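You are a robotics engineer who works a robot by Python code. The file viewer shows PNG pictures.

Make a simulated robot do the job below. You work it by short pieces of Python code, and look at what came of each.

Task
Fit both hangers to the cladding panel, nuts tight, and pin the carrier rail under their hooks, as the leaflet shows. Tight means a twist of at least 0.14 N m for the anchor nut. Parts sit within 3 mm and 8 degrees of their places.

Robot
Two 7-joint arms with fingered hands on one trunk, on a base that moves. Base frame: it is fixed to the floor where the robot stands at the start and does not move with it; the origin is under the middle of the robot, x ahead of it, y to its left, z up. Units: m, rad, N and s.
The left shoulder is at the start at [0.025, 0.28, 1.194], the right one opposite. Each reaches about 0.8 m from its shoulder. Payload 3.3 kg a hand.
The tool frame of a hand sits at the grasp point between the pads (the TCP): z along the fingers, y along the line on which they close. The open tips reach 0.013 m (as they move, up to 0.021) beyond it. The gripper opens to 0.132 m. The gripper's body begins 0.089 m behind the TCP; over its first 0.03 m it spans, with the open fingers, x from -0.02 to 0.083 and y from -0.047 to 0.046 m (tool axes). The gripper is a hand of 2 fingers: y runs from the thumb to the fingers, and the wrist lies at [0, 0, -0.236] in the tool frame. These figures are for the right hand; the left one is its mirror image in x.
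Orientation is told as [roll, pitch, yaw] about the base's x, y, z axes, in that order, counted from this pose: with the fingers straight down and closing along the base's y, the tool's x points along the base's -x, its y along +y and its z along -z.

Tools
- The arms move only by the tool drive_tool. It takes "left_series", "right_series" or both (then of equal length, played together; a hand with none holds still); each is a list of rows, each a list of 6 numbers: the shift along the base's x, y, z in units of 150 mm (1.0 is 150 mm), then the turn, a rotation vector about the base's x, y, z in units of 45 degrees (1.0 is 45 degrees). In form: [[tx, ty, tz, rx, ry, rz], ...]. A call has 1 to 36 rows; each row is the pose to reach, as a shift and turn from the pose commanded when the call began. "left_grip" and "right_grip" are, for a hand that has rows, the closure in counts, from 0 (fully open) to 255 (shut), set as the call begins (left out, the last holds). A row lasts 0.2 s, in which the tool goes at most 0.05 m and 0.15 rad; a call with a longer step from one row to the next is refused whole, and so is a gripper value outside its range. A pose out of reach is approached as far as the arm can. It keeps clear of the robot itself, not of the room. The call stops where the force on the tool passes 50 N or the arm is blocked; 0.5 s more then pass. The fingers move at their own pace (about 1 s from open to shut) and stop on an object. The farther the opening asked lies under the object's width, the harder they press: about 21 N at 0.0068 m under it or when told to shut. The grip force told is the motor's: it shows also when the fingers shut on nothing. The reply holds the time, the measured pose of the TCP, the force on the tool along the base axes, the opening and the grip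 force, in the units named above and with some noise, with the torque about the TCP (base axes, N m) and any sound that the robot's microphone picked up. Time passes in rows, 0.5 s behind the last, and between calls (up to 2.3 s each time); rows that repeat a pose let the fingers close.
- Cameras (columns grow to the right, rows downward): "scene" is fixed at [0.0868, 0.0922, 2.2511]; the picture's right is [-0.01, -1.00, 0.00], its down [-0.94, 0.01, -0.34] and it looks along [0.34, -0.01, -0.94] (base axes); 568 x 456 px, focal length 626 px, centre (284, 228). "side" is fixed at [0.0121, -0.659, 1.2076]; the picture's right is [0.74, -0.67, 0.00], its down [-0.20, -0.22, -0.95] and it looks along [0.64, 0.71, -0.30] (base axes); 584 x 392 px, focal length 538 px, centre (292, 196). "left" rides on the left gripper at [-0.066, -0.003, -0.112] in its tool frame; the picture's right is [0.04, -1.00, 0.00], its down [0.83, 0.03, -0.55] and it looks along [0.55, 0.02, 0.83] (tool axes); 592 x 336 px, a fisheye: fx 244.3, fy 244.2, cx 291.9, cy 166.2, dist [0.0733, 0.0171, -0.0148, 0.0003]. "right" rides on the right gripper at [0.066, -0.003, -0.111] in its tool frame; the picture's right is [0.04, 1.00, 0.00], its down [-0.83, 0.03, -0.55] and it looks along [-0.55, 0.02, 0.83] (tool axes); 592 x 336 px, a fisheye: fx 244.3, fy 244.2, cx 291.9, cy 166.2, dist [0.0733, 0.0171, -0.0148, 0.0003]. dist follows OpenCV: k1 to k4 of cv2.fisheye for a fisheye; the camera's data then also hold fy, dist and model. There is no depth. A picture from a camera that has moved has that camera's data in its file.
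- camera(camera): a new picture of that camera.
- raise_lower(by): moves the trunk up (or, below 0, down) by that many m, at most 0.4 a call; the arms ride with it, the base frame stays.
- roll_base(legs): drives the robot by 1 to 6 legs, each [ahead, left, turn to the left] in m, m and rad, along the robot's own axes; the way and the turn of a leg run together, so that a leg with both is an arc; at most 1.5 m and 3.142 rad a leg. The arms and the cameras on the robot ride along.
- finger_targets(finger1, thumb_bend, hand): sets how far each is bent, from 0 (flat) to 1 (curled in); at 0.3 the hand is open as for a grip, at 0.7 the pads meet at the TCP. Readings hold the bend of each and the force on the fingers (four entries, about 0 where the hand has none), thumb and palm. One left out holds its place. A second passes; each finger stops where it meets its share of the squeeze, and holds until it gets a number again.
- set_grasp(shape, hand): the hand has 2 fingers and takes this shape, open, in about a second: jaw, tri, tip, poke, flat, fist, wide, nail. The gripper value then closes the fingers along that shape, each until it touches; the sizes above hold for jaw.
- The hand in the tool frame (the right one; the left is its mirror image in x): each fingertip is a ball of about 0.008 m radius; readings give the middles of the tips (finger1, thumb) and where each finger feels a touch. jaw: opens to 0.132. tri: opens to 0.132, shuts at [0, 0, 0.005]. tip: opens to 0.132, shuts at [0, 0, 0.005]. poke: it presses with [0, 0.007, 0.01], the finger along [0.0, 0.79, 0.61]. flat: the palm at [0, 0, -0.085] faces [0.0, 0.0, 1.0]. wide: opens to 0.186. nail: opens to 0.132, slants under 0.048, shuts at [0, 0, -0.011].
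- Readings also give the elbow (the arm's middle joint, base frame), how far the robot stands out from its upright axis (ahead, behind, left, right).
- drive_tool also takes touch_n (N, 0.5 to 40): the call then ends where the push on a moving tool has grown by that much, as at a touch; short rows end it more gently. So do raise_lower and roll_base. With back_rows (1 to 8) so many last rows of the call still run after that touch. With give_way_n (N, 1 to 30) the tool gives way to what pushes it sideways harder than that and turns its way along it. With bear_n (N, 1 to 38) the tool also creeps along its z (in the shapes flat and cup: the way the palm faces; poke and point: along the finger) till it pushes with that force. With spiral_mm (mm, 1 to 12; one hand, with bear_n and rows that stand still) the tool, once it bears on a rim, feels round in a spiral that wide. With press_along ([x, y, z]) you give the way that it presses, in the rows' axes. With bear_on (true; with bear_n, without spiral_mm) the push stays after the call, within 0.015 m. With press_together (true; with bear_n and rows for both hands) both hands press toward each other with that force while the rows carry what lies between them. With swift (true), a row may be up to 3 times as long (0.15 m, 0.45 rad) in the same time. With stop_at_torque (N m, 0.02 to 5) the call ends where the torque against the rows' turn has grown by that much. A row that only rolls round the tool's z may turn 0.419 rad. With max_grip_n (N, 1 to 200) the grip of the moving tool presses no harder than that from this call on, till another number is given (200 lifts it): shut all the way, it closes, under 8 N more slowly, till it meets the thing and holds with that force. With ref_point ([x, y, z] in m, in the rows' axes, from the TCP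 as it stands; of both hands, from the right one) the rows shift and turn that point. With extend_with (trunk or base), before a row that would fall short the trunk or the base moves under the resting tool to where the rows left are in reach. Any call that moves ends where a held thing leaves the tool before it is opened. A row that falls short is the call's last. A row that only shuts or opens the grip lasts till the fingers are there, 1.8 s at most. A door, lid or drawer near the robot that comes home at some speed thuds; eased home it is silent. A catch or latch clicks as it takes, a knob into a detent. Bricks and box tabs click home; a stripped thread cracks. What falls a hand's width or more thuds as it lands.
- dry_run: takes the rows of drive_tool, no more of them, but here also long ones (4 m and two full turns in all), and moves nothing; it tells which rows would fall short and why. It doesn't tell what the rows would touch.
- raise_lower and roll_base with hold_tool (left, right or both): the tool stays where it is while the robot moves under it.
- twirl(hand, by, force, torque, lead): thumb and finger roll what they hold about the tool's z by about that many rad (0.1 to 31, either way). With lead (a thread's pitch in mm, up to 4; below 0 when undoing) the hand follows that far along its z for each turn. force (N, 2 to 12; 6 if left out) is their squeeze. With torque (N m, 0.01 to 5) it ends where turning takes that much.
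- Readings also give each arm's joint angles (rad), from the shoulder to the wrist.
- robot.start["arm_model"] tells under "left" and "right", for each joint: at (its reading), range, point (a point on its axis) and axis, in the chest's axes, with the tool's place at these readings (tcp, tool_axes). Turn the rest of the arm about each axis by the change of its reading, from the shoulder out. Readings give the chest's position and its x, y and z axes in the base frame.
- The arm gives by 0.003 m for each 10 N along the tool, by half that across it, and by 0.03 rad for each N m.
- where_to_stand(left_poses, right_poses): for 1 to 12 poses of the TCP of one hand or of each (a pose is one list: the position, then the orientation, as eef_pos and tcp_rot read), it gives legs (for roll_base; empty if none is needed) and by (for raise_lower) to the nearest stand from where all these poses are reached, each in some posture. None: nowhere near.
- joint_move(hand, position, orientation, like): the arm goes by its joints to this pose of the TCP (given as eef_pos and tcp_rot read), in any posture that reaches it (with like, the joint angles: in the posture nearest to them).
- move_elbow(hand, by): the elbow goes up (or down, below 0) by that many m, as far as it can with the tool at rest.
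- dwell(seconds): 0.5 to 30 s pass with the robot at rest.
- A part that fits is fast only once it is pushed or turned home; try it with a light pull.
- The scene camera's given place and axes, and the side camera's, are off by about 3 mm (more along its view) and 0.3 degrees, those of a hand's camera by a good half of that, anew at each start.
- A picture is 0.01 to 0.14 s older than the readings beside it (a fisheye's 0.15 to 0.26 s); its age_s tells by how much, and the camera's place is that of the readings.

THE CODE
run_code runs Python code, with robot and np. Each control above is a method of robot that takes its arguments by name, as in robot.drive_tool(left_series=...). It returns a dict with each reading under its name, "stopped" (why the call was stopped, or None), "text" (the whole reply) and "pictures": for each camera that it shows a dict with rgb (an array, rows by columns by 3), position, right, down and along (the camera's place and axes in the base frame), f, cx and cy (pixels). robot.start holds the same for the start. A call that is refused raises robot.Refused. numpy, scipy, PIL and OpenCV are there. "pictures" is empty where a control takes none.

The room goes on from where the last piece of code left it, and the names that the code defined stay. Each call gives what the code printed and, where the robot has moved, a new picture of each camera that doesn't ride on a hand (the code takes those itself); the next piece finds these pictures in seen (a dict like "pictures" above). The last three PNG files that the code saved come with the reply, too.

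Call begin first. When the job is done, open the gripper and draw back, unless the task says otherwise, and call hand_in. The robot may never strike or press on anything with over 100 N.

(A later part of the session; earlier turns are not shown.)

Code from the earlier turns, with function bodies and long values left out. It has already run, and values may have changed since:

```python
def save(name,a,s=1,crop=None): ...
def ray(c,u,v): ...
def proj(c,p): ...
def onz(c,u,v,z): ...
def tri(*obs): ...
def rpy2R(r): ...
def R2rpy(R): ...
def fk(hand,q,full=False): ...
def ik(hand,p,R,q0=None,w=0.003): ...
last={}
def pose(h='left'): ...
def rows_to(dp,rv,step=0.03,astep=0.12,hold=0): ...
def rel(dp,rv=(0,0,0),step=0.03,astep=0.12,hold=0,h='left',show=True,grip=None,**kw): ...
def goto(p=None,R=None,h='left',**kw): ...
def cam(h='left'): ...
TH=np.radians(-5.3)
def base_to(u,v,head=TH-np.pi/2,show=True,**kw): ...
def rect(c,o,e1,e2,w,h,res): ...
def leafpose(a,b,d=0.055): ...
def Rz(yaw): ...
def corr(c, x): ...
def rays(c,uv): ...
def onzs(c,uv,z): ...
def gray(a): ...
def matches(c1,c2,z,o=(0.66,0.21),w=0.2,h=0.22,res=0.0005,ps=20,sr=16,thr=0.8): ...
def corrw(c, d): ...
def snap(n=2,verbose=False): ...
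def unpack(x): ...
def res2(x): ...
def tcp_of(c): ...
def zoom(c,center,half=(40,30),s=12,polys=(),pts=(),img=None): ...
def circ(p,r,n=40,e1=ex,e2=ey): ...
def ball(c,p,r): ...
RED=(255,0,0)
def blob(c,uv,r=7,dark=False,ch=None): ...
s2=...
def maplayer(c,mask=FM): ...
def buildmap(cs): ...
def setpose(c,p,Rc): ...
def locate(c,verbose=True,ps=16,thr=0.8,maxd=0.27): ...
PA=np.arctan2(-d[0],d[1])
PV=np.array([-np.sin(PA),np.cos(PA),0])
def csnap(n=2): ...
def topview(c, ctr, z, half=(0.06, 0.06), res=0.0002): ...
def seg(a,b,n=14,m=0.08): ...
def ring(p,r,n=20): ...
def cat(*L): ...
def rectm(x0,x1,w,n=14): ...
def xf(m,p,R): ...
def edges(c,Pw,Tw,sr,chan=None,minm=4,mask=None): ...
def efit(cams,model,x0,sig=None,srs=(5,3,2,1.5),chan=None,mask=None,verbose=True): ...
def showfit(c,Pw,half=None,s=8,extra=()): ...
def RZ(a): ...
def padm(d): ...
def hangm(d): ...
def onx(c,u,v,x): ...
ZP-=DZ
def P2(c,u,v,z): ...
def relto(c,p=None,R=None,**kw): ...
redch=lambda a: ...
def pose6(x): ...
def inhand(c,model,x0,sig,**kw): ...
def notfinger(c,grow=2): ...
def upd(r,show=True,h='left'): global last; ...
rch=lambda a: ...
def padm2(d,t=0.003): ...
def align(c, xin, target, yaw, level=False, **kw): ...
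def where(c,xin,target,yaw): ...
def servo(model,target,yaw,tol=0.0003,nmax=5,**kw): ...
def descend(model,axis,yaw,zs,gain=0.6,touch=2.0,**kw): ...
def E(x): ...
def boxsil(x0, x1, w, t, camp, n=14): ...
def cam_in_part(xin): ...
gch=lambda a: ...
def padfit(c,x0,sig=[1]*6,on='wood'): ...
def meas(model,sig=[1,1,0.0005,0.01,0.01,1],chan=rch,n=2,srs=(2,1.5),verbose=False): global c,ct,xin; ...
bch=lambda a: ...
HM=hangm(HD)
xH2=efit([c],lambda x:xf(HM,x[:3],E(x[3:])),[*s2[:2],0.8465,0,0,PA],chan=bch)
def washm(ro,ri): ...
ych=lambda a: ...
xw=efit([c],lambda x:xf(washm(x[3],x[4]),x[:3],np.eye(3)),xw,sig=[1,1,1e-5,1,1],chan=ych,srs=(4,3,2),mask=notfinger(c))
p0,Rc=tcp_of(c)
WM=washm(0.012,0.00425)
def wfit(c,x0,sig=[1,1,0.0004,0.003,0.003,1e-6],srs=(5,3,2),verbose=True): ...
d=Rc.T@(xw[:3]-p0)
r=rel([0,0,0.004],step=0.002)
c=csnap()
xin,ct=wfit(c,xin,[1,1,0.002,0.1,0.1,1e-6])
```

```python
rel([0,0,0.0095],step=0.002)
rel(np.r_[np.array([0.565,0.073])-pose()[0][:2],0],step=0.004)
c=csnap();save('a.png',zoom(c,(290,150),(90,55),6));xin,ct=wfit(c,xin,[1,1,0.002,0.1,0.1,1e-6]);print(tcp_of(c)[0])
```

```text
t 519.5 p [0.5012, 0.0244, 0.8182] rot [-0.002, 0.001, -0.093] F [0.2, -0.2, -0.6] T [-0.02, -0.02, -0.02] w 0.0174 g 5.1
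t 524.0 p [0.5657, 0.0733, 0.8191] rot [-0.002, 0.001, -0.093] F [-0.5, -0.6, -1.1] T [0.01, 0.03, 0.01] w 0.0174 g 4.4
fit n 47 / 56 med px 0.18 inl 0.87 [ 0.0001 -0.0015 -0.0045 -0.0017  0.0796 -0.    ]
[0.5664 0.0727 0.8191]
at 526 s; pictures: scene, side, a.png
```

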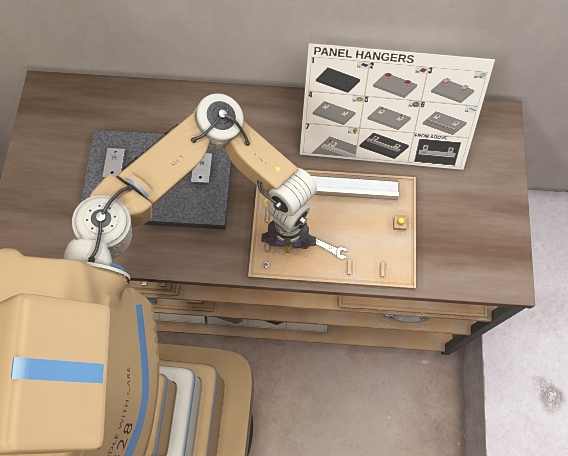

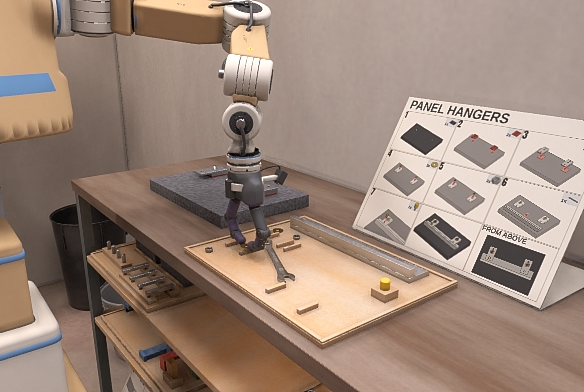

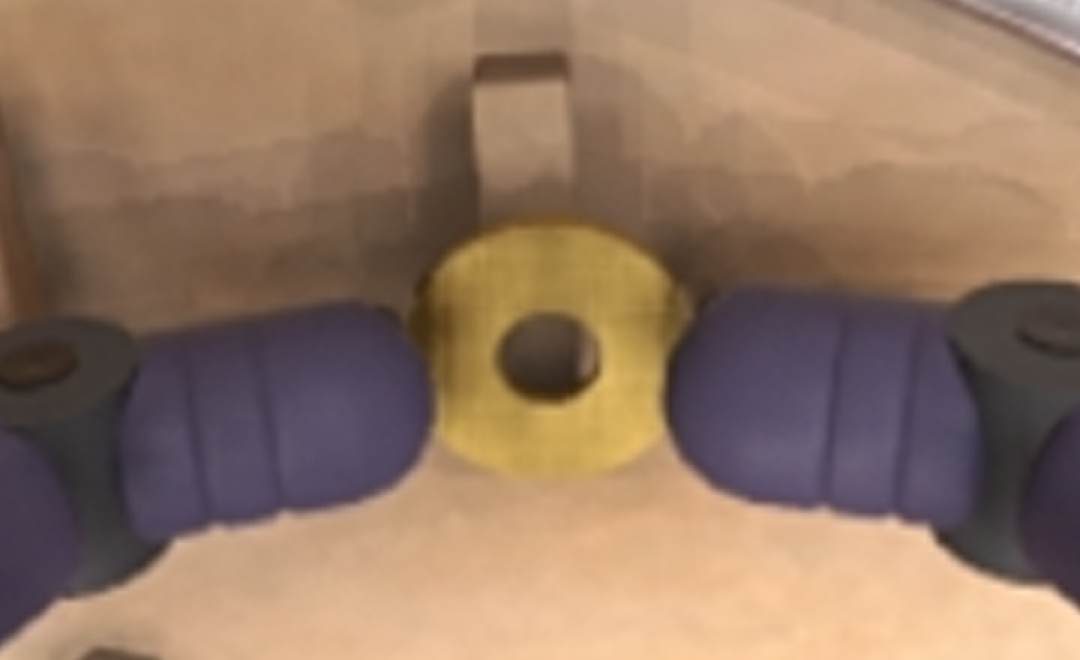

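```python
p0,Rc=tcp_of(c)
STRICT=False
r=rel(Rc@[0,0.0012,0]+[0,0,-0.002],step=0.002)
r=rel([0,0,-0.004],step=0.0007,touch_n=1.2)
STRICT=True
c=csnap(1);save('a.png',zoom(c,(290,150),(90,55),5))
r=rel([0,0,0],grip=198,hold=4)
c=csnap();xin,ct=wfit(c,[0,-0.001,-0.005,0,0,0],[1,1,0.002,0.005,0.005,1e-6]);print(tcp_of(c)[0])
save('b.png',showfit(ct,xf(WM,*pose6(xin))[0],(90,55),5))
```

```text
t 526.7 p [0.5661, 0.0741, 0.8174] rot [-0.002, 0.001, -0.093] F [0.5, 0.6, 0.9] T [0.03, -0.01, 0.01] w 0.0168 g 5.4
t 528.2 p [0.565, 0.0738, 0.8134] rot [-0.002, 0.001, -0.093] F [-1.0, -0.6, 0.0] T [-0.01, 0.0, 0.0] w 0.016 g 5.2
    ["stopped in row 5 (left hand): the force on the tool changed by as much as was asked; the commanded pose now lies on the row's line, as far along as the tool got"]
t 531.2 p [0.5654, 0.0753, 0.8148] rot [-0.002, 0.001, -0.093] F [0.1, -0.9, -0.3] T [0.0, 0.02, -0.01] w 0.0292 g 0.0
fit n 56 / 56 med px 0.09 inl 1.0 [ 0.0006 -0.0019 -0.0056 -0.0018 -0.0002  0.    ]
[0.5653 0.0749 0.815 ]
at 532 s; pictures: scene, side, a.png, b.png
```

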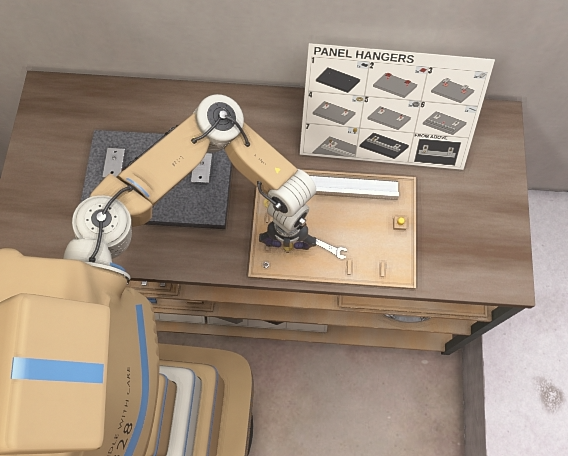

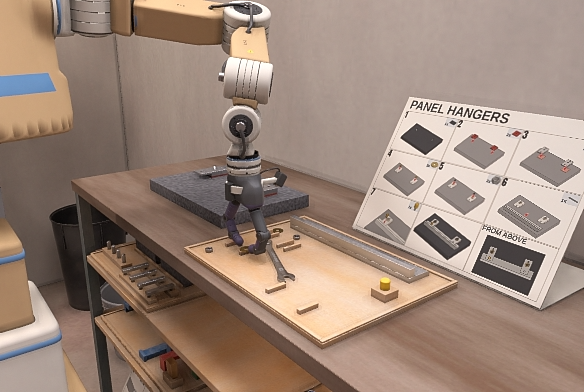

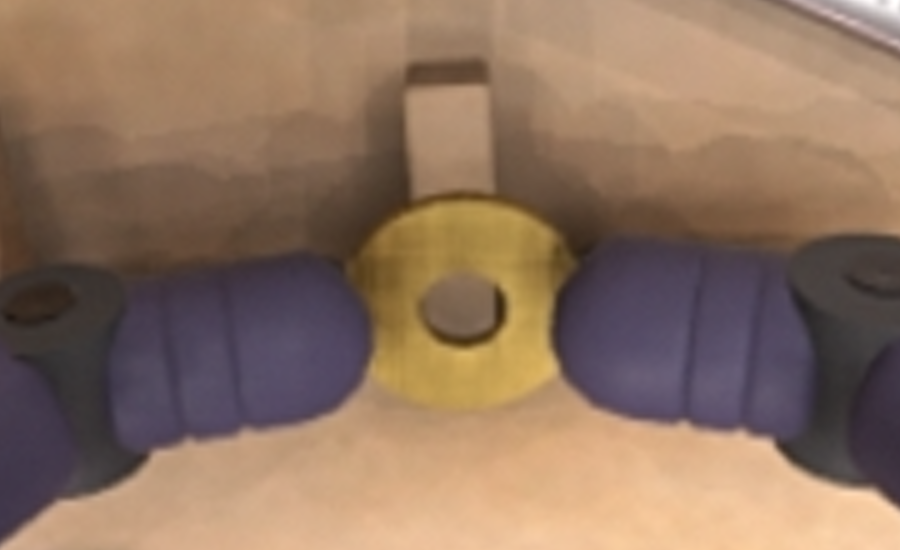

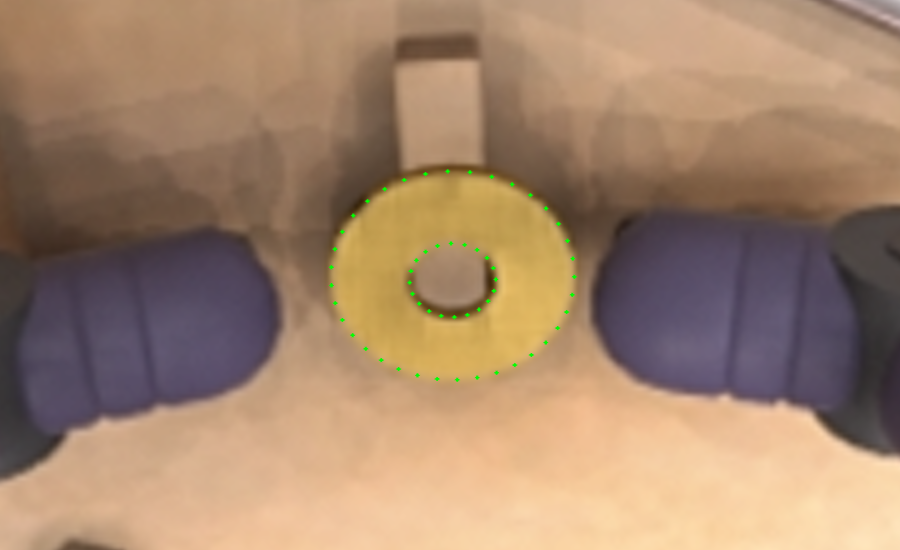

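```python
p0,Rc=tcp_of(c)
r=rel(Rc@[0.0005,-0.001,0.0045],step=0.0015,touch_n=2)
c=csnap();xin,ct=wfit(c,[0,-0.001,-0.0098,0,0,0],[1,1,0.002,0.005,0.005,1e-6])
if abs(xin[0])>0.0008:
    rel(Rc@[xin[0],0,0],show=False);c=csnap();xin,ct=wfit(c,xin,[1,1,0.002,0.005,0.005,1e-6])
r=rel([0,0,0],hold=8,grip=255,max_grip_n=5);print(r['left_fingertips'],r['left_finger forces'])
r=rel([0,0,0.004],step=0.002)
c=csnap();xin,ct=wfit(c,xin,[1,1,0.002,0.1,0.1,1e-6]);save('a.png',zoom(c,(290,155),(60,35),8))
for k in range(2): rel(Rc@[0.006,0,0],step=0.006);rel(Rc@[-0.006,0,0],step=0.006)
c=csnap();xin,ct=wfit(c,xin,[1,1,0.002,0.1,0.1,1e-6]);save('b.png',zoom(c,(290,155),(60,35),8))
```

```text
t 533.4 p [0.5665, 0.0743, 0.8091] rot [-0.001, 0.001, -0.094] F [-1.1, 0.4, -0.1] T [0.02, 0.0, 0.01] w 0.0292 g 0.1
fit n 56 / 56 med px 0.08 inl 0.98 [ 0.0012 -0.0013 -0.0099 -0.0006 -0.0001  0.    ]
fit n 56 / 56 med px 0.1 inl 1.0 [-0.0012 -0.0031 -0.0098 -0.0005 -0.0009  0.    ]
t 538.5 p [0.5647, 0.076, 0.8109] rot [0.0, -0.001, -0.093] F [-0.8, -0.2, 3.0] T [-0.01, -0.03, 0.02] w 0.0174 g 4.9
[[0.0004, 0.015, -0.0113], [0.0011, -0.0185, -0.0118]] [3.6, 0.1, 0.0, 0.0, 4.1, 0.1]
t 539.4 p [0.5641, 0.0738, 0.814] rot [-0.001, 0.002, -0.093] F [-0.2, 0.4, 0.0] T [0.0, -0.06, 0.01] w 0.0163 g 4.4
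fit n 44 / 56 med px 0.11 inl 1.0 [-0.0005 -0.0016 -0.0054 -0.      0.041   0.    ]
t 541.0 p [0.556, 0.0732, 0.8146] rot [-0.002, 0.001, -0.092] F [0.7, -1.2, 1.0] T [0.01, 0.0, -0.01] w 0.0155 g 4.8
t 541.7 p [0.564, 0.0725, 0.8151] rot [-0.002, 0.001, -0.092] F [-0.7, -0.8, -0.8] T [0.02, 0.01, -0.01] w 0.0155 g 4.7
t 542.4 p [0.5582, 0.0746, 0.814] rot [-0.002, 0.002, -0.094] F [0.3, 0.2, -0.4] T [-0.01, 0.01, 0.02] w 0.0155 g 4.5
t 543.2 p [0.5638, 0.075, 0.8142] rot [0.0, 0.002, -0.091] F [-0.1, 0.6, 0.3] T [0.01, -0.02, 0.01] w 0.0158 g 4.5
fit n 44 / 56 med px 0.07 inl 1.0 [-0.001  -0.0019 -0.0055 -0.0709  0.0288  0.    ]
at 544 s; pictures: scene, side, a.png, b.png
```

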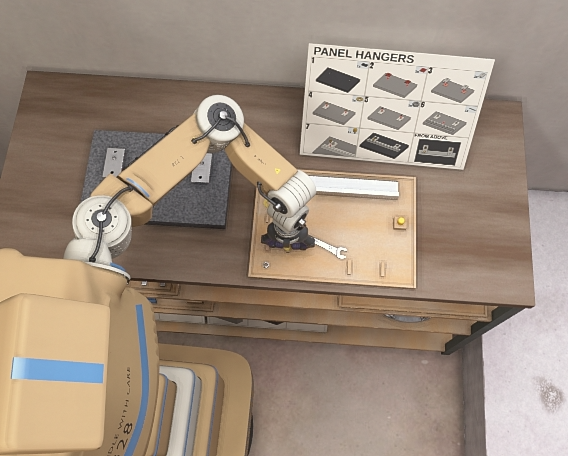

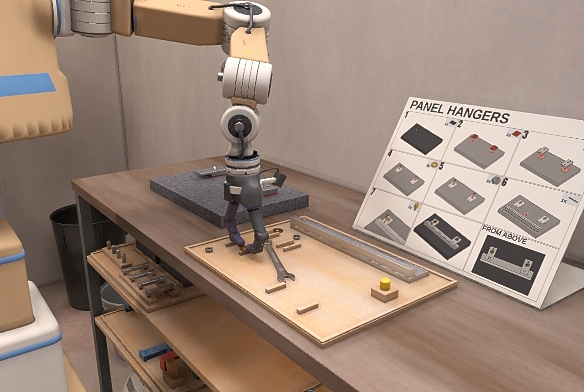

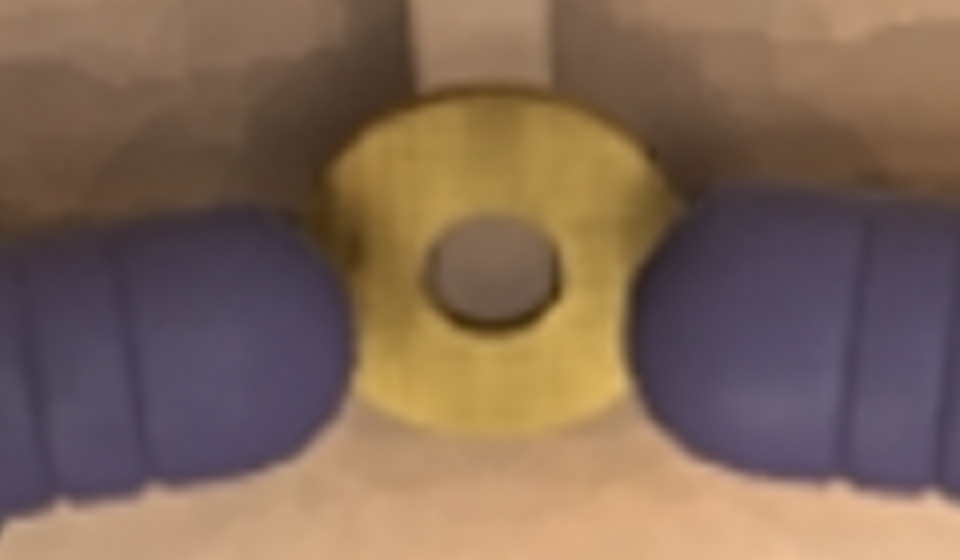

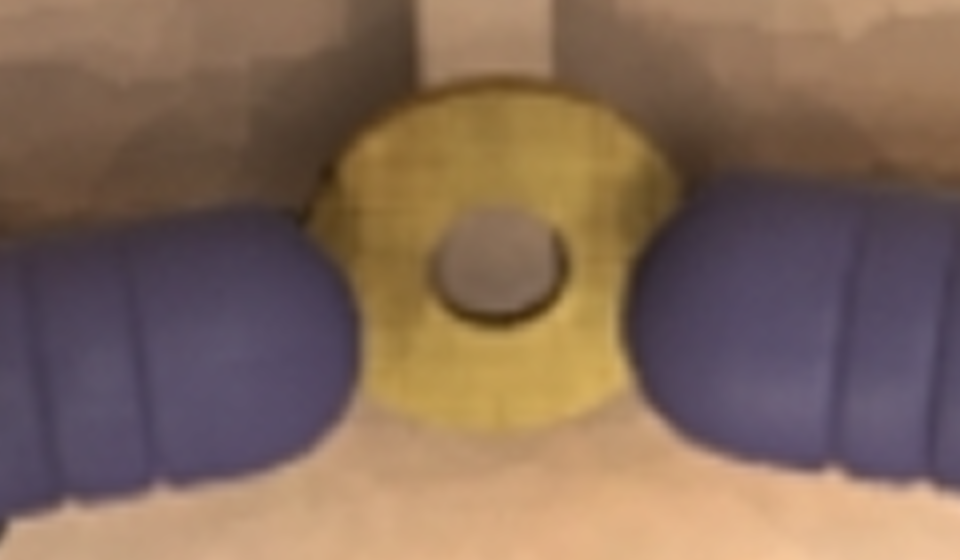

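```python
STRICT=False
print(last['left_fingertips'],last['left_finger forces'])
r=rel([0,0,0.003],step=0.001);print(r['left_fingertips'],r['left_finger forces'])
c=csnap();xin,ct=wfit(c,xin,[1,1,0.002,0.1,0.1,1e-6]);save('b.png',showfit(ct,xf(WM,*pose6(xin))[0],(60,40),8));print(tcp_of(c)[0])
STRICT=True
```

```text
[[0.0001, 0.0137, -0.0111], [-0.0003, -0.0172, -0.0105]] [5.6, 0.0, 0.0, 0.1, 7.3, 0.1]
t 545.3 p [0.5625, 0.0748, 0.8171] rot [0.0, 0.002, -0.091] F [0.3, -0.4, -0.8] T [-0.01, 0.01, 0.0] w 0.0146 g 5.0
[[0.0001, 0.0137, -0.0111], [-0.0003, -0.0172, -0.0105]] [5.8, 0.0, 0.0, 0.1, 7.4, 0.0]
fit n 44 / 56 med px 0.15 inl 0.98 [-0.0005 -0.0016 -0.0041 -0.0183  0.0678 -0.    ]
[0.5628 0.0737 0.8166]
at 546 s; pictures: scene, side, b.png
```

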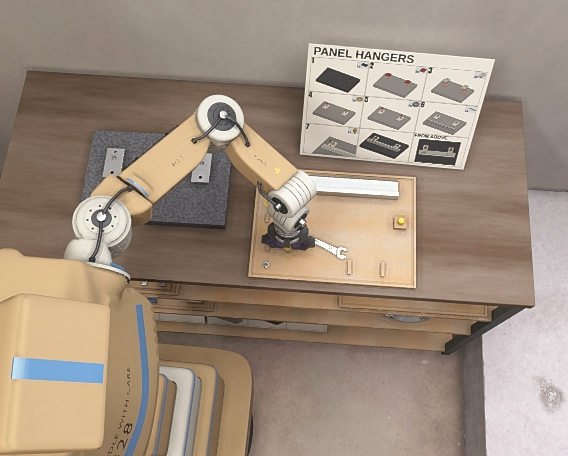

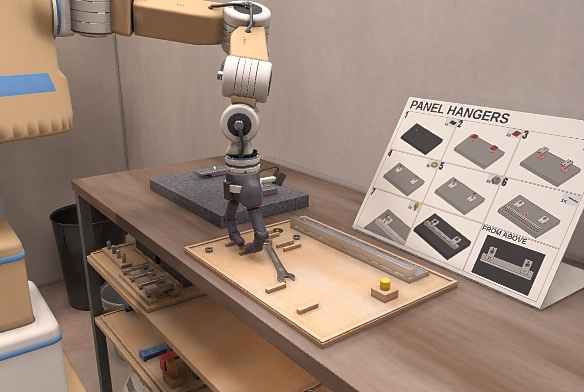

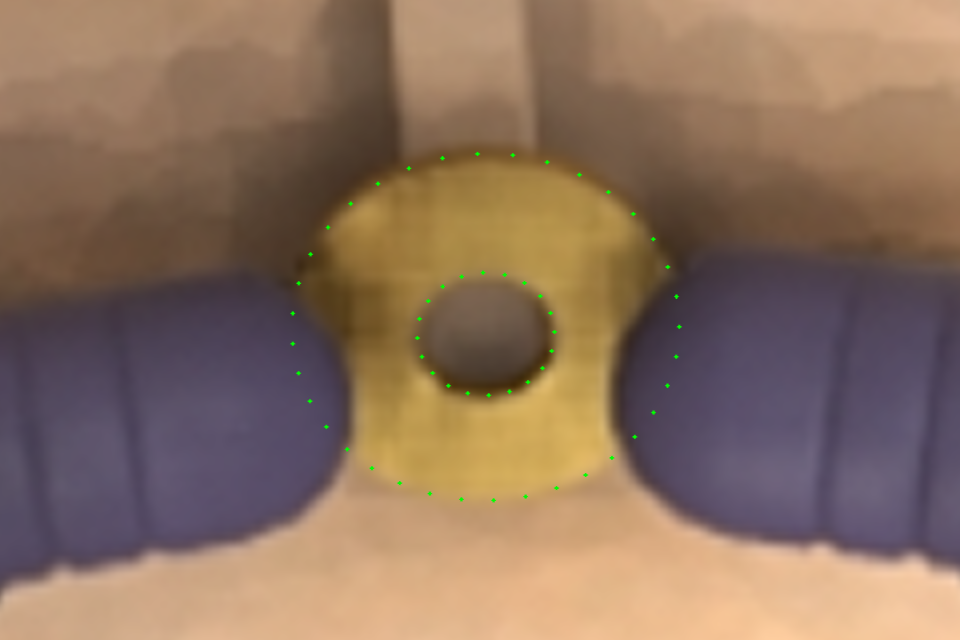

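```python
STRICT=False
rel([0,0,0.002],show=False)
for k in range(4):
    for s_ in (1,-1):
        r=rel(Rc@[0.008*s_,0,0],[0,0,0.12*s_],step=0.008,show=False)
        print(r['clock'],r['left_width'],r['left_finger forces'],r['left_fingertips'])
        if r['stopped']: break
    if r['stopped']: break
STRICT=True
c=csnap();xin,ct=wfit(c,xin,[1,1,0.002,0.1,0.1,1e-6]);save('b.png',showfit(ct,xf(WM,*pose6(xin))[0],(60,40),8));print(tcp_of(c)[0])
```

```text
547.7 0.0137 [6.5, 0.0, 0.0, 0.0, 6.6, 0.0] [[0.0001, 0.0137, -0.0111], [-0.0003, -0.0172, -0.0105]]
548.5 0.0137 [6.6, 0.1, 0.0, 0.0, 6.5, 0.1] [[0.0001, 0.0137, -0.0111], [-0.0003, -0.0172, -0.0105]]
549.4 0.0137 [6.7, 0.0, 0.0, 0.1, 6.8, 0.0] [[0.0001, 0.0137, -0.0111], [-0.0003, -0.0172, -0.0105]]
550.1 0.0137 [6.7, 0.1, 0.0, 0.0, 6.9, 0.0] [[0.0001, 0.0137, -0.0111], [-0.0003, -0.0172, -0.0105]]
550.9 0.0137 [6.8, 0.1, 0.0, 0.0, 6.8, 0.0] [[0.0001, 0.0137, -0.0111], [-0.0003, -0.0172, -0.0105]]
551.7 0.0137 [6.8, 0.1, 0.0, 0.1, 6.9, 0.0] [[0.0001, 0.0137, -0.0111], [-0.0003, -0.0172, -0.0105]]
552.6 0.0137 [6.9, 0.1, 0.1, 0.0, 6.9, 0.0] [[0.0001, 0.0137, -0.0111], [-0.0003, -0.0172, -0.0105]]
553.4 0.0137 [7.0, 0.0, 0.1, 0.0, 6.8, 0.0] [[0.0001, 0.0137, -0.0111], [-0.0003, -0.0172, -0.0105]]
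fit n 44 / 56 med px 0.15 inl 0.82 [ 0.0004 -0.0015 -0.0024 -0.0142  0.1181 -0.    ]
[0.5637 0.073  0.8207]
at 554 s; pictures: scene, side, b.png
```

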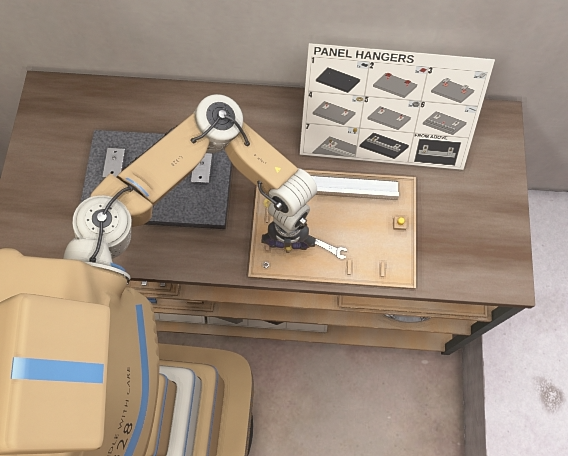

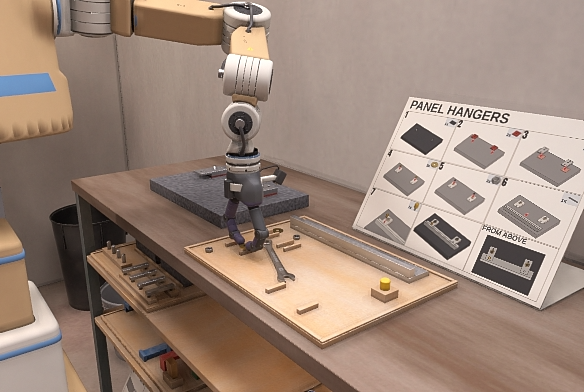

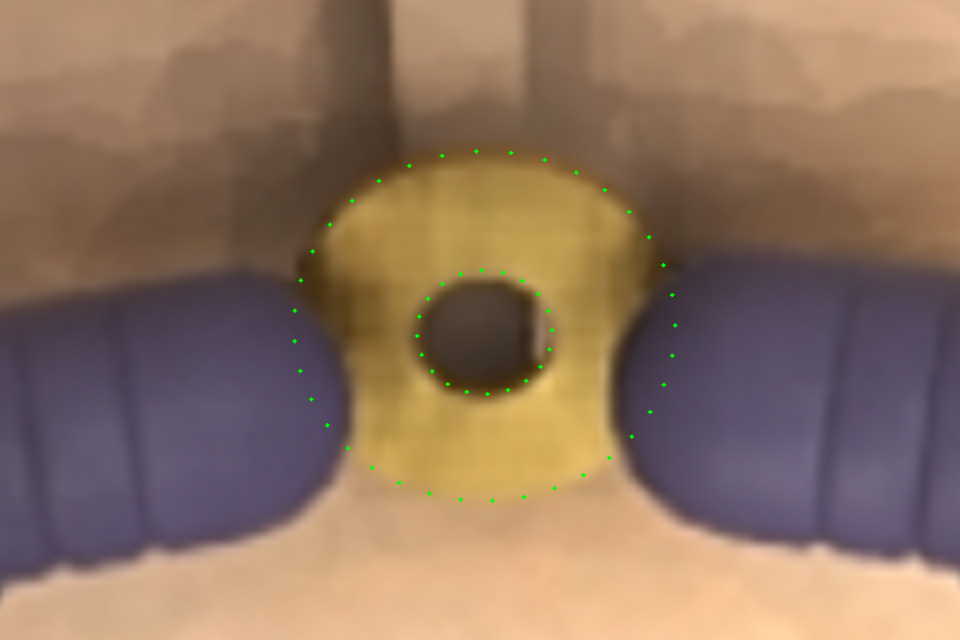

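```python
goto([0.58,0.075,0.86],Rz(PA),step=0.008)
goto([0.68,0.09,0.868],step=0.008);print(last['left_finger forces'])
base_to(0.155,0.70);print(last['left_finger forces'])
goto(s2+[0,0,0.010],Rz(PA),step=0.008);print(last['left_finger forces'])
c=locate(snap(3))
def washsil(camp,ro=0.012,ri=0.00425,t=0.002):
    P_,T_=ring((0,0,0),ro,40);f=(P_[:,:2]*(camp[:2]-P_[:,:2])).sum(1)>0;P_[f,2]=-t
    Q_,S_=ring((0,0,0),ri,24);f=(Q_[:,:2]*(camp[:2]-Q_[:,:2])).sum(1)<0;Q_[f,2]=-t
    return cat((P_,T_),(Q_,S_))
xin=np.array([0,-0.0015,-0.0055,0,0,0]);WS=washsil(cam_in_part(xin))
xin,ct=inhand(c,WS,xin,[1,1,0.002,0.05,0.05,1e-6],chan=ych,mask=notfinger(c,3),srs=(3,2,1.5))
xb_,ct=inhand(c,WS,xin,[1,1,0.002,0.05,0.05,1e-6],chan=bch,mask=notfinger(c,3),srs=(1.5,1.2))
where(c,xin,s2,PA)
save('b.png',showfit(ct,xf(WS,*pose6(xin))[0],(50,40),10,extra=[(proj(c,circ(s2,0.0031)),RED)]))
```

```text
t 556.0 p [0.582, 0.0762, 0.8598] rot [0.001, 0.0, -0.087] F [0.0, 0.6, -0.4] T [-0.02, 0.03, 0.04] w 0.0134 g 5.0
t 559.0 p [0.6791, 0.0911, 0.8674] rot [0.001, 0.0, -0.089] F [0.2, 0.0, -0.8] T [0.0, 0.02, 0.02] w 0.0134 g 5.2
[7.5, 0.0, 0.0, 0.0, 7.1, 0.0]
t 560.9 p [0.7177, 0.3245, 0.8666] rot [0.005, 0.0, -0.085] F [0.4, 0.7, 0.0] T [-0.02, -0.03, -0.04] w 0.0134 g 5.0
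base u,v,head 0.15947602564224908 0.7091627790890839 -1.677
[7.4, 0.0, 0.1, 0.0, 7.1, 0.0]
t 563.1 p [0.7768, 0.2861, 0.8652] rot [-0.002, -0.005, -0.084] F [0.1, -0.5, -0.8] T [-0.01, 0.02, -0.02] w 0.0134 g 4.6
[7.6, 0.1, 0.0, 0.0, 7.4, 0.0]
loc n 786 med 0.03 tcp [0.7767 0.2856 0.8662] [-0.0039 -0.0091 -0.0835] read-loc [ 0.0866  0.3615 -0.8774]
fit n 52 / 64 med px 0.33 inl 0.65 [ 0.0009 -0.0017 -0.0022 -0.0213  0.0705  0.    ]
fit n 47 / 64 med px 0.21 inl 0.91 [-0.0005 -0.0019 -0.0044 -0.0347  0.0407  0.    ]
part now [0.7757 0.284  0.8684] err mm [-0.0826 -0.1417 12.9302] rpy [-0.0174 -0.0614  3.1382]
at 564 s; pictures: scene, side, b.png
```

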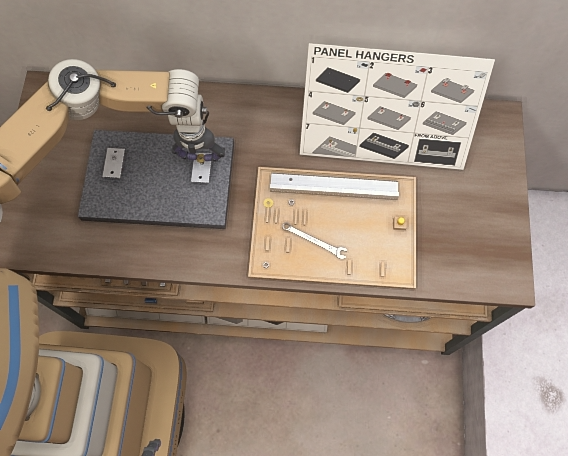

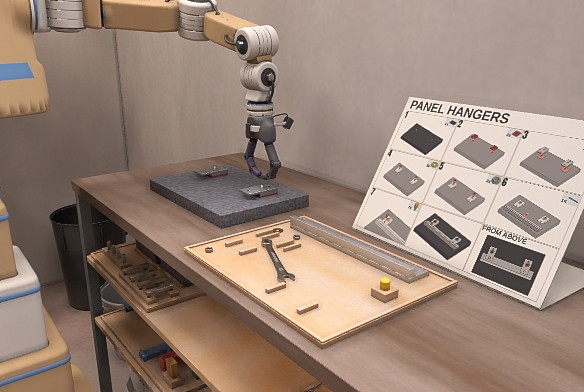

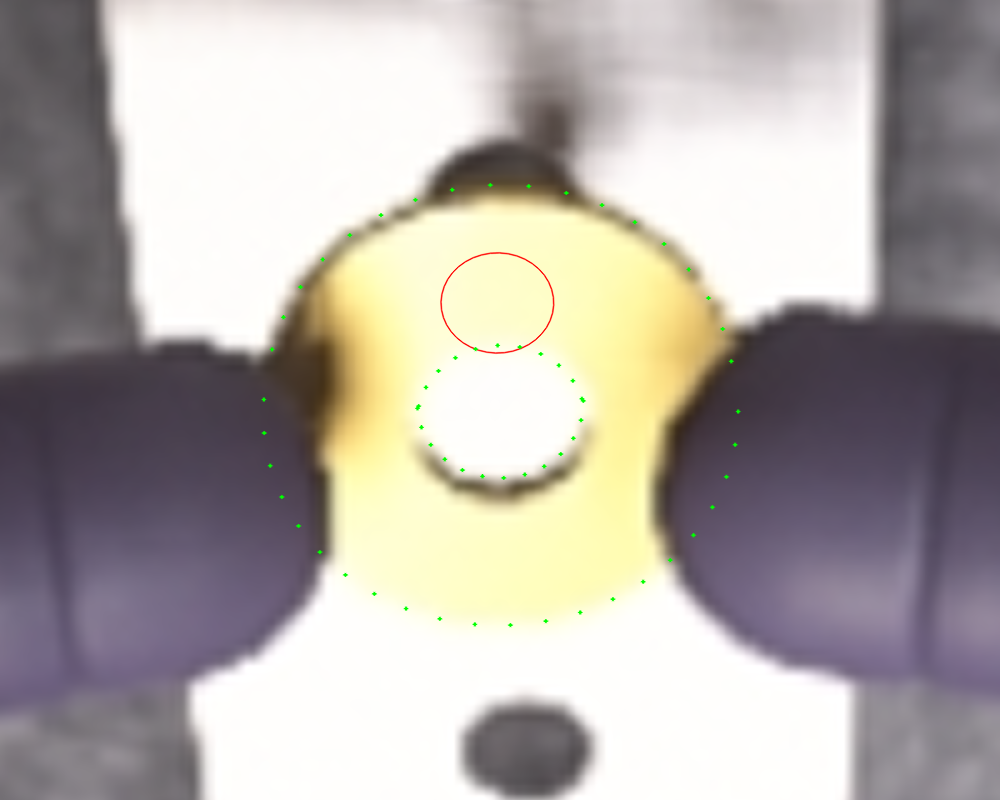

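```python
rel(PV*0.045,step=0.008)
c=locate(snap(4))
for ch,mod in [(gch,WM),(rch,WM),(None,WM)]:
    xb_,ct=inhand(c,mod,[-0.0008,-0.0018,-0.0055,0,0,0],[1,1,0.002,0.05,0.05,1e-6],chan=ch,mask=notfinger(c,3),srs=(2,1.5,1.2))
save('b.png',showfit(ct,xf(WM,*pose6(xb_))[0],(40,35),12))
```

```text
t 565.6 p [0.7795, 0.3296, 0.8659] rot [-0.004, 0.001, -0.083] F [0.6, -0.1, 1.0] T [0.02, 0.05, -0.02] w 0.0142 g 5.0
loc n 806 med 0.031 tcp [0.78   0.3297 0.8661] [-0.0039 -0.0005 -0.0823] read-loc [-0.6129 -0.464  -0.0675]
fit n 42 / 56 med px 0.09 inl 0.98 [-0.0009 -0.0018 -0.0056 -0.0372  0.0256 -0.    ]
fit n 42 / 56 med px 0.11 inl 0.98 [-0.0008 -0.0019 -0.0054 -0.0405  0.0356 -0.    ]
fit n 42 / 56 med px 0.08 inl 0.98 [-0.0009 -0.0018 -0.0056 -0.0378  0.0278 -0.    ]
at 567 s; pictures: scene, side, b.png
```

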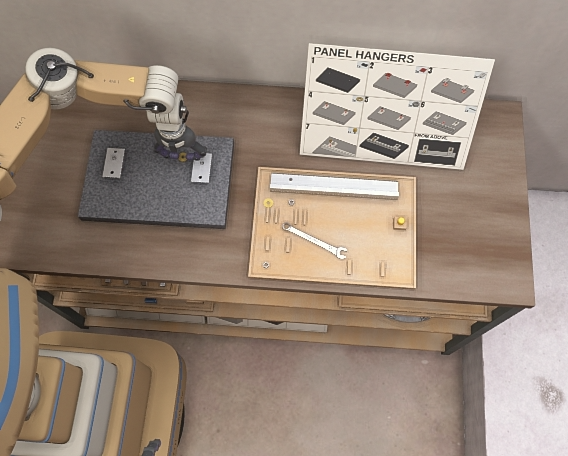

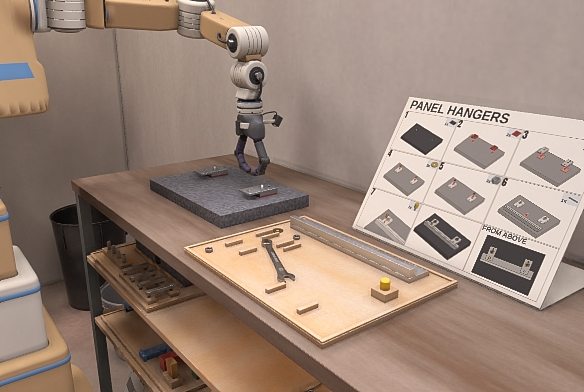

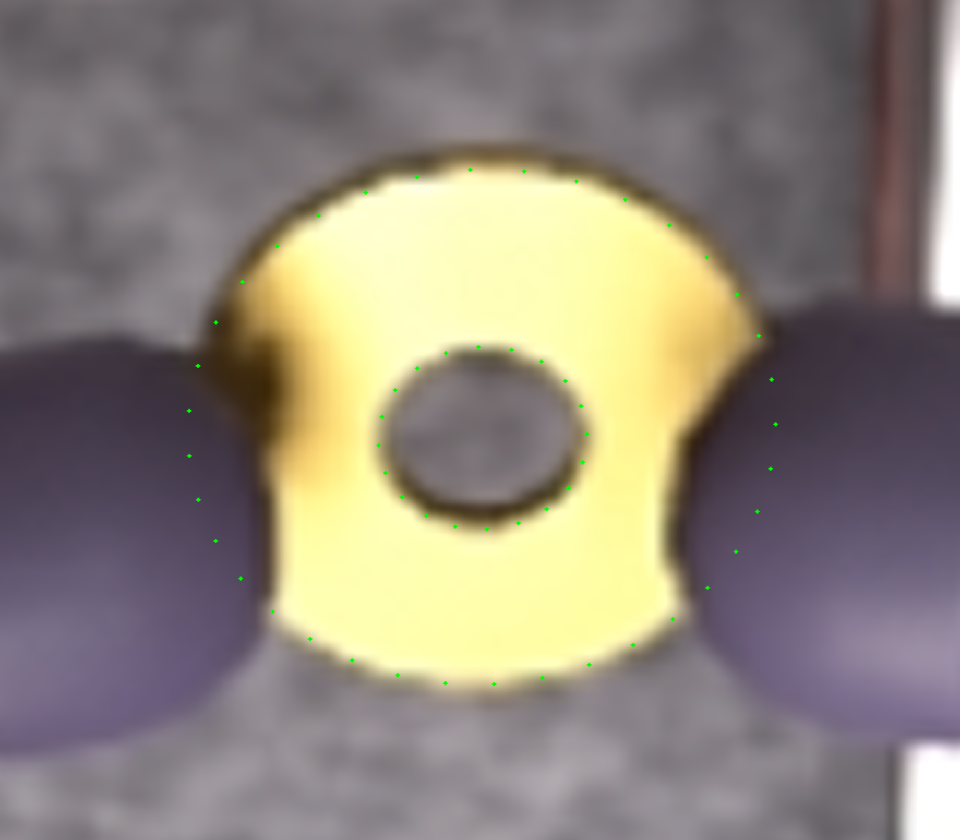

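```python
xin=xb_.copy();xin[3:]=0
servo(None,s2+[0,0,0.008],PA+np.pi,tol=0.001,nmax=2)
servo(None,s2+[0,0,0.0038],PA+np.pi,tol=0.0004,nmax=6)
save('b.png',showfit(ct,xf(WM,*pose6(xin))[0],(40,35),12,extra=[(proj(c,circ(s2,0.0031)),RED)]))
```

```text
part now [0.7807 0.3278 0.8716] err mm [ 4.9428 43.6266  8.1856] rpy [ 0.0039  0.0005 -0.0027]
part now [0.777  0.2859 0.8644] err mm [1.2621 1.7139 0.9456] rpy [ 0.0039  0.0006 -0.0028]
part now [0.7747 0.2852 0.8629] err mm [-1.1067  1.0739 -0.5525] rpy [ 0.0039  0.0007 -0.0028]
part now [0.7747 0.2852 0.8629] err mm [-1.1067  1.0739  3.6475] rpy [ 0.0039  0.0007 -0.0028]
part now [0.7766 0.2834 0.8584] err mm [ 0.7868 -0.7769 -0.8775] rpy [ 0.0038  0.0006 -0.0028]
part now [0.7757 0.285  0.8594] err mm [-0.0675  0.8051  0.1569] rpy [ 0.0038  0.0006 -0.0029]
part now [0.7758 0.2845 0.8594] err mm [0.0744 0.3681 0.203 ] rpy [ 0.0038  0.0006 -0.0028]
at 578 s; pictures: scene, side, b.png
```

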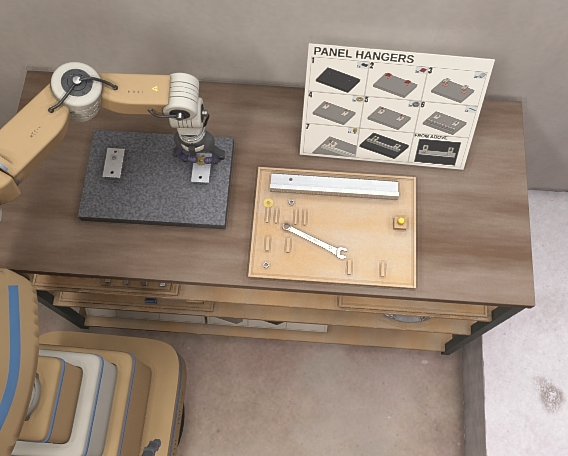

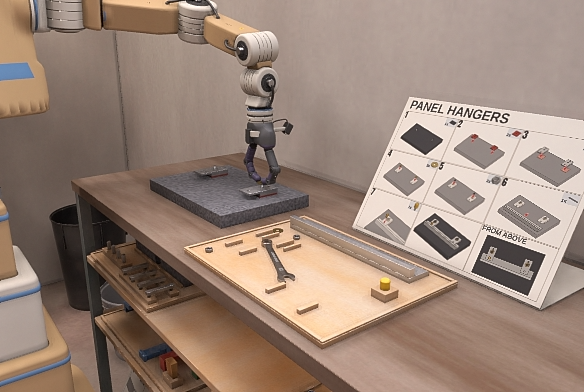

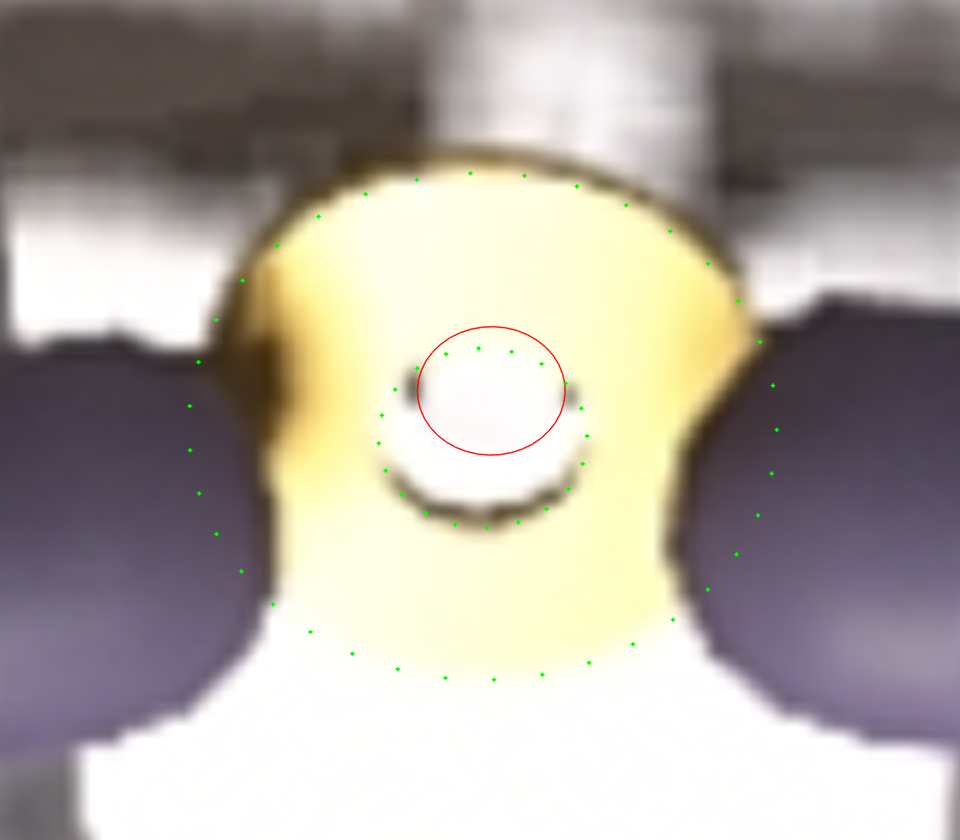

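```python
descend(None,s2,PA+np.pi,[0.856,0.853],touch=2.0,gain=0.4)
save('a.png',showfit(ct,xf(WM,*pose6(xin))[0],(40,35),9,extra=[(proj(c,circ(s2,0.0031)),RED)]))
print(last['left_finger forces'])
```

```text
part now [0.7758 0.2845 0.8594] err mm [0.0744 0.3681 3.4481] rpy [ 0.0038  0.0006 -0.0028]
part now [0.7757 0.2834 0.8565] err mm [-0.1075 -0.7711  3.4692] rpy [ 0.0037  0.0006 -0.0028]
part now [0.776  0.283  0.8539] err mm [ 0.2619 -1.141   0.8889] rpy [ 0.0038  0.0007 -0.0029]
[-0.4, 1.1, 0.1] 0.0142
[9.4, 0.0, 0.0, 0.1, 7.8, 0.0]
at 582 s; pictures: scene, side, a.png
```

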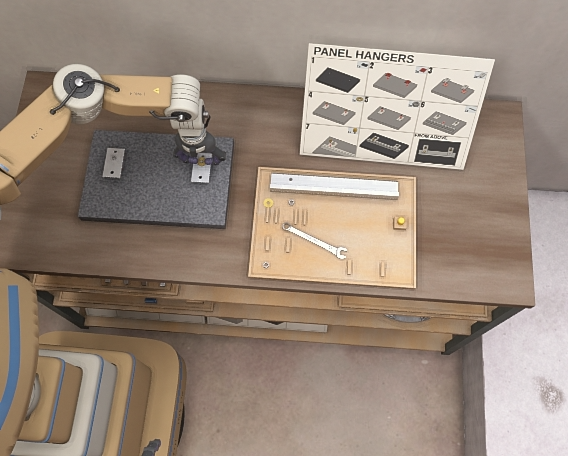

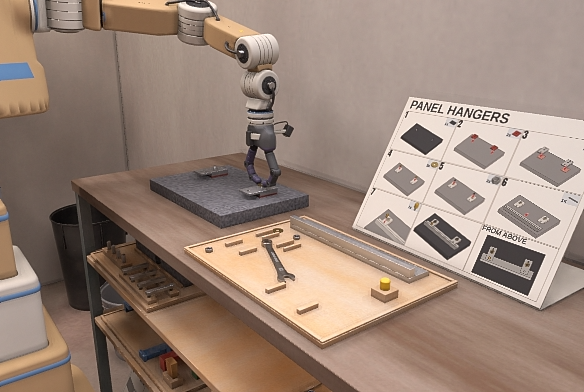

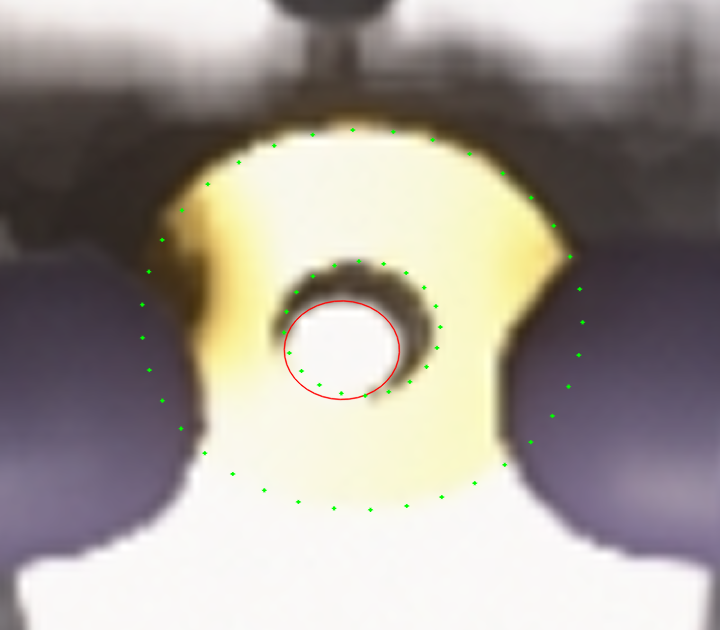

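```python
descend(None,s2,PA+np.pi,[0.847],touch=2.0,gain=0.7)
print(last['left_finger forces'])
r=rel([0,0,0],grip=200,hold=4)
r=rel([0,0,0.03],step=0.006)
c=locate(snap(3))
xw2=efit([c],lambda x:xf(WM,x[:3],E([x[3],x[4],0])),[*s2[:2],0.8487,0,0],chan=ych,srs=(3,2),sig=[1,1,0.002,0.03,0.03]);print(xw2[:3]-[*s2[:2],ZP])
save('a.png',showfit(c,xf(WM,xw2[:3],np.eye(3))[0],(40,35),9));save('b.png',cam('side')['rgb'],12,(232,170,292,210))
```

```text
part now [0.776  0.283  0.8539] err mm [ 0.2619 -1.141   6.8889] rpy [ 0.0038  0.0007 -0.0029]
t 583.4 p [0.7747, 0.2855, 0.8431] rot [-0.004, 0.002, -0.083] F [-0.2, 0.8, 2.0] T [-0.03, 0.01, -0.02] w 0.0143 g 5.1
    ["stopped in row 5 (left hand): the force on the tool changed by as much as was asked; the commanded pose now lies on the row's line, as far along as the tool got"]
part now [0.7753 0.2843 0.8486] err mm [-0.451   0.2044  1.564 ] rpy [ 0.0043  0.0006 -0.0031]
[-0.4, 0.4, 2.3] 0.0143
[8.3, 0.1, 0.0, 0.0, 11.6, 0.1]
t 587.2 p [0.7727, 0.2852, 0.8437] rot [-0.004, 0.002, -0.083] F [0.4, 0.6, 0.4] T [0.05, 0.0, 0.02] w 0.0282 g 0.1
t 588.5 p [0.7759, 0.2862, 0.8745] rot [-0.005, 0.001, -0.083] F [-0.3, 0.4, -0.5] T [-0.02, 0.03, 0.0] w 0.0277 g 0.1
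loc n 794 med 0.028 tcp [0.7755 0.2855 0.874 ] [-0.0039 -0.0008 -0.0825] read-loc [0.1981 0.7418 0.0938]
fit n 49 / 56 med px 0.22 inl 0.69 [ 0.7766  0.2847  0.8492 -0.0517  0.0259]
[0.0008 0.0006 0.0191]
at 590 s; pictures: scene, side, a.png, b.png
```

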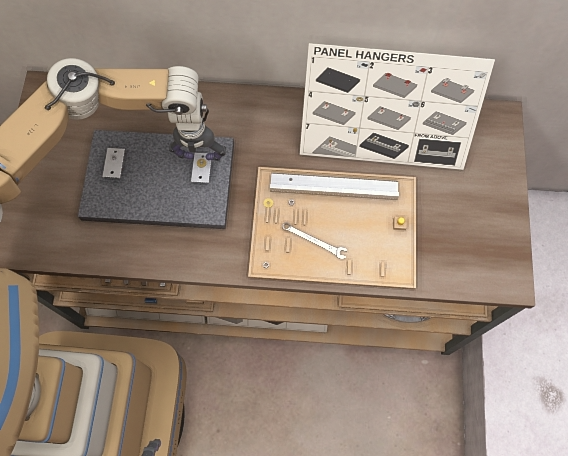

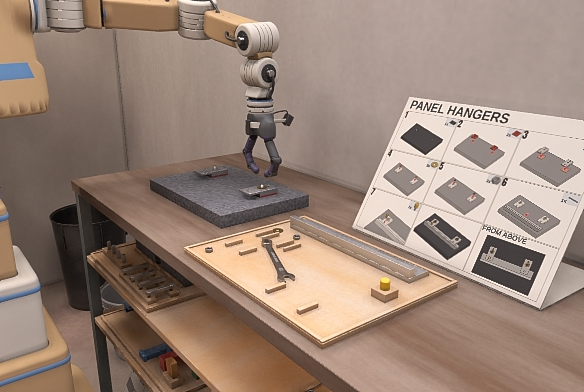

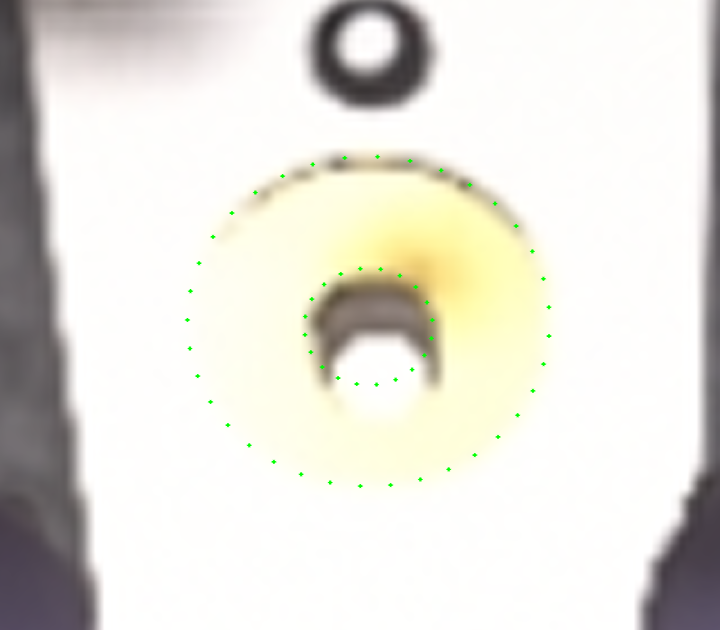

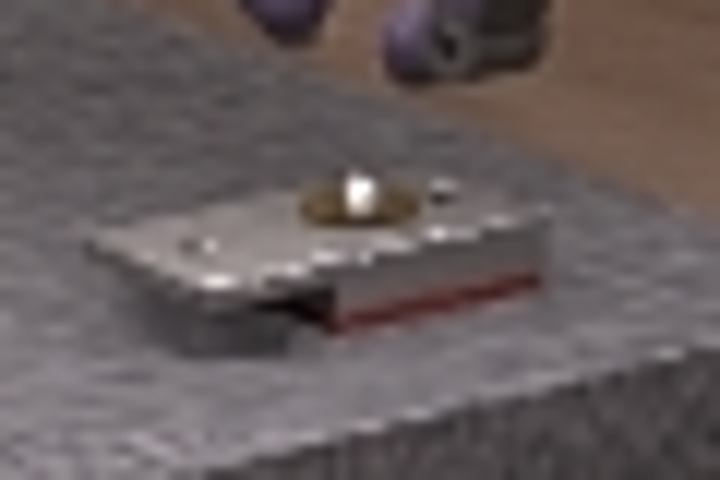

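```python
goto([0.74,0.27,0.885],step=0.015)
base_to(0.155,0.56)
goto([0.675,0.123,0.86],Rz(TH))
c=csnap(3);save('a.png',c['rgb'],2)
goto(None,Rz(TH+np.pi/2));c2=csnap(3);save('b.png',c2['rgb'],2)
save('c.png',np.hstack([topview(k,(0.665,0.11),0.8118,(0.06,0.07),0.0002) for k in (c,c2)]))
```

```text
t 590.6 p [0.7404, 0.2709, 0.8836] rot [-0.004, 0.001, -0.083] F [0.4, 0.4, -0.6] T [0.03, -0.03, 0.03] w 0.0277 g 0.1
t 592.7 p [0.7232, 0.1204, 0.8829] rot [-0.002, 0.002, -0.085] F [0.1, 0.2, -1.1] T [-0.02, -0.01, -0.02] w 0.0277 g 0.1
base u,v,head 0.15320059709166906 0.5624558978717853 -1.675
t 593.7 p [0.6751, 0.125, 0.8608] rot [-0.001, 0.0, -0.093] F [-0.3, -0.5, -0.8] T [0.0, 0.01, 0.0] w 0.0277 g 0.0
t 597.8 p [0.6755, 0.1249, 0.8603] rot [0.003, -0.002, 1.481] F [1.1, 0.3, -0.1] T [0.04, 0.02, 0.02] w 0.0277 g 0.1
at 599 s; pictures: scene, side, a.png, b.png, c.png
```

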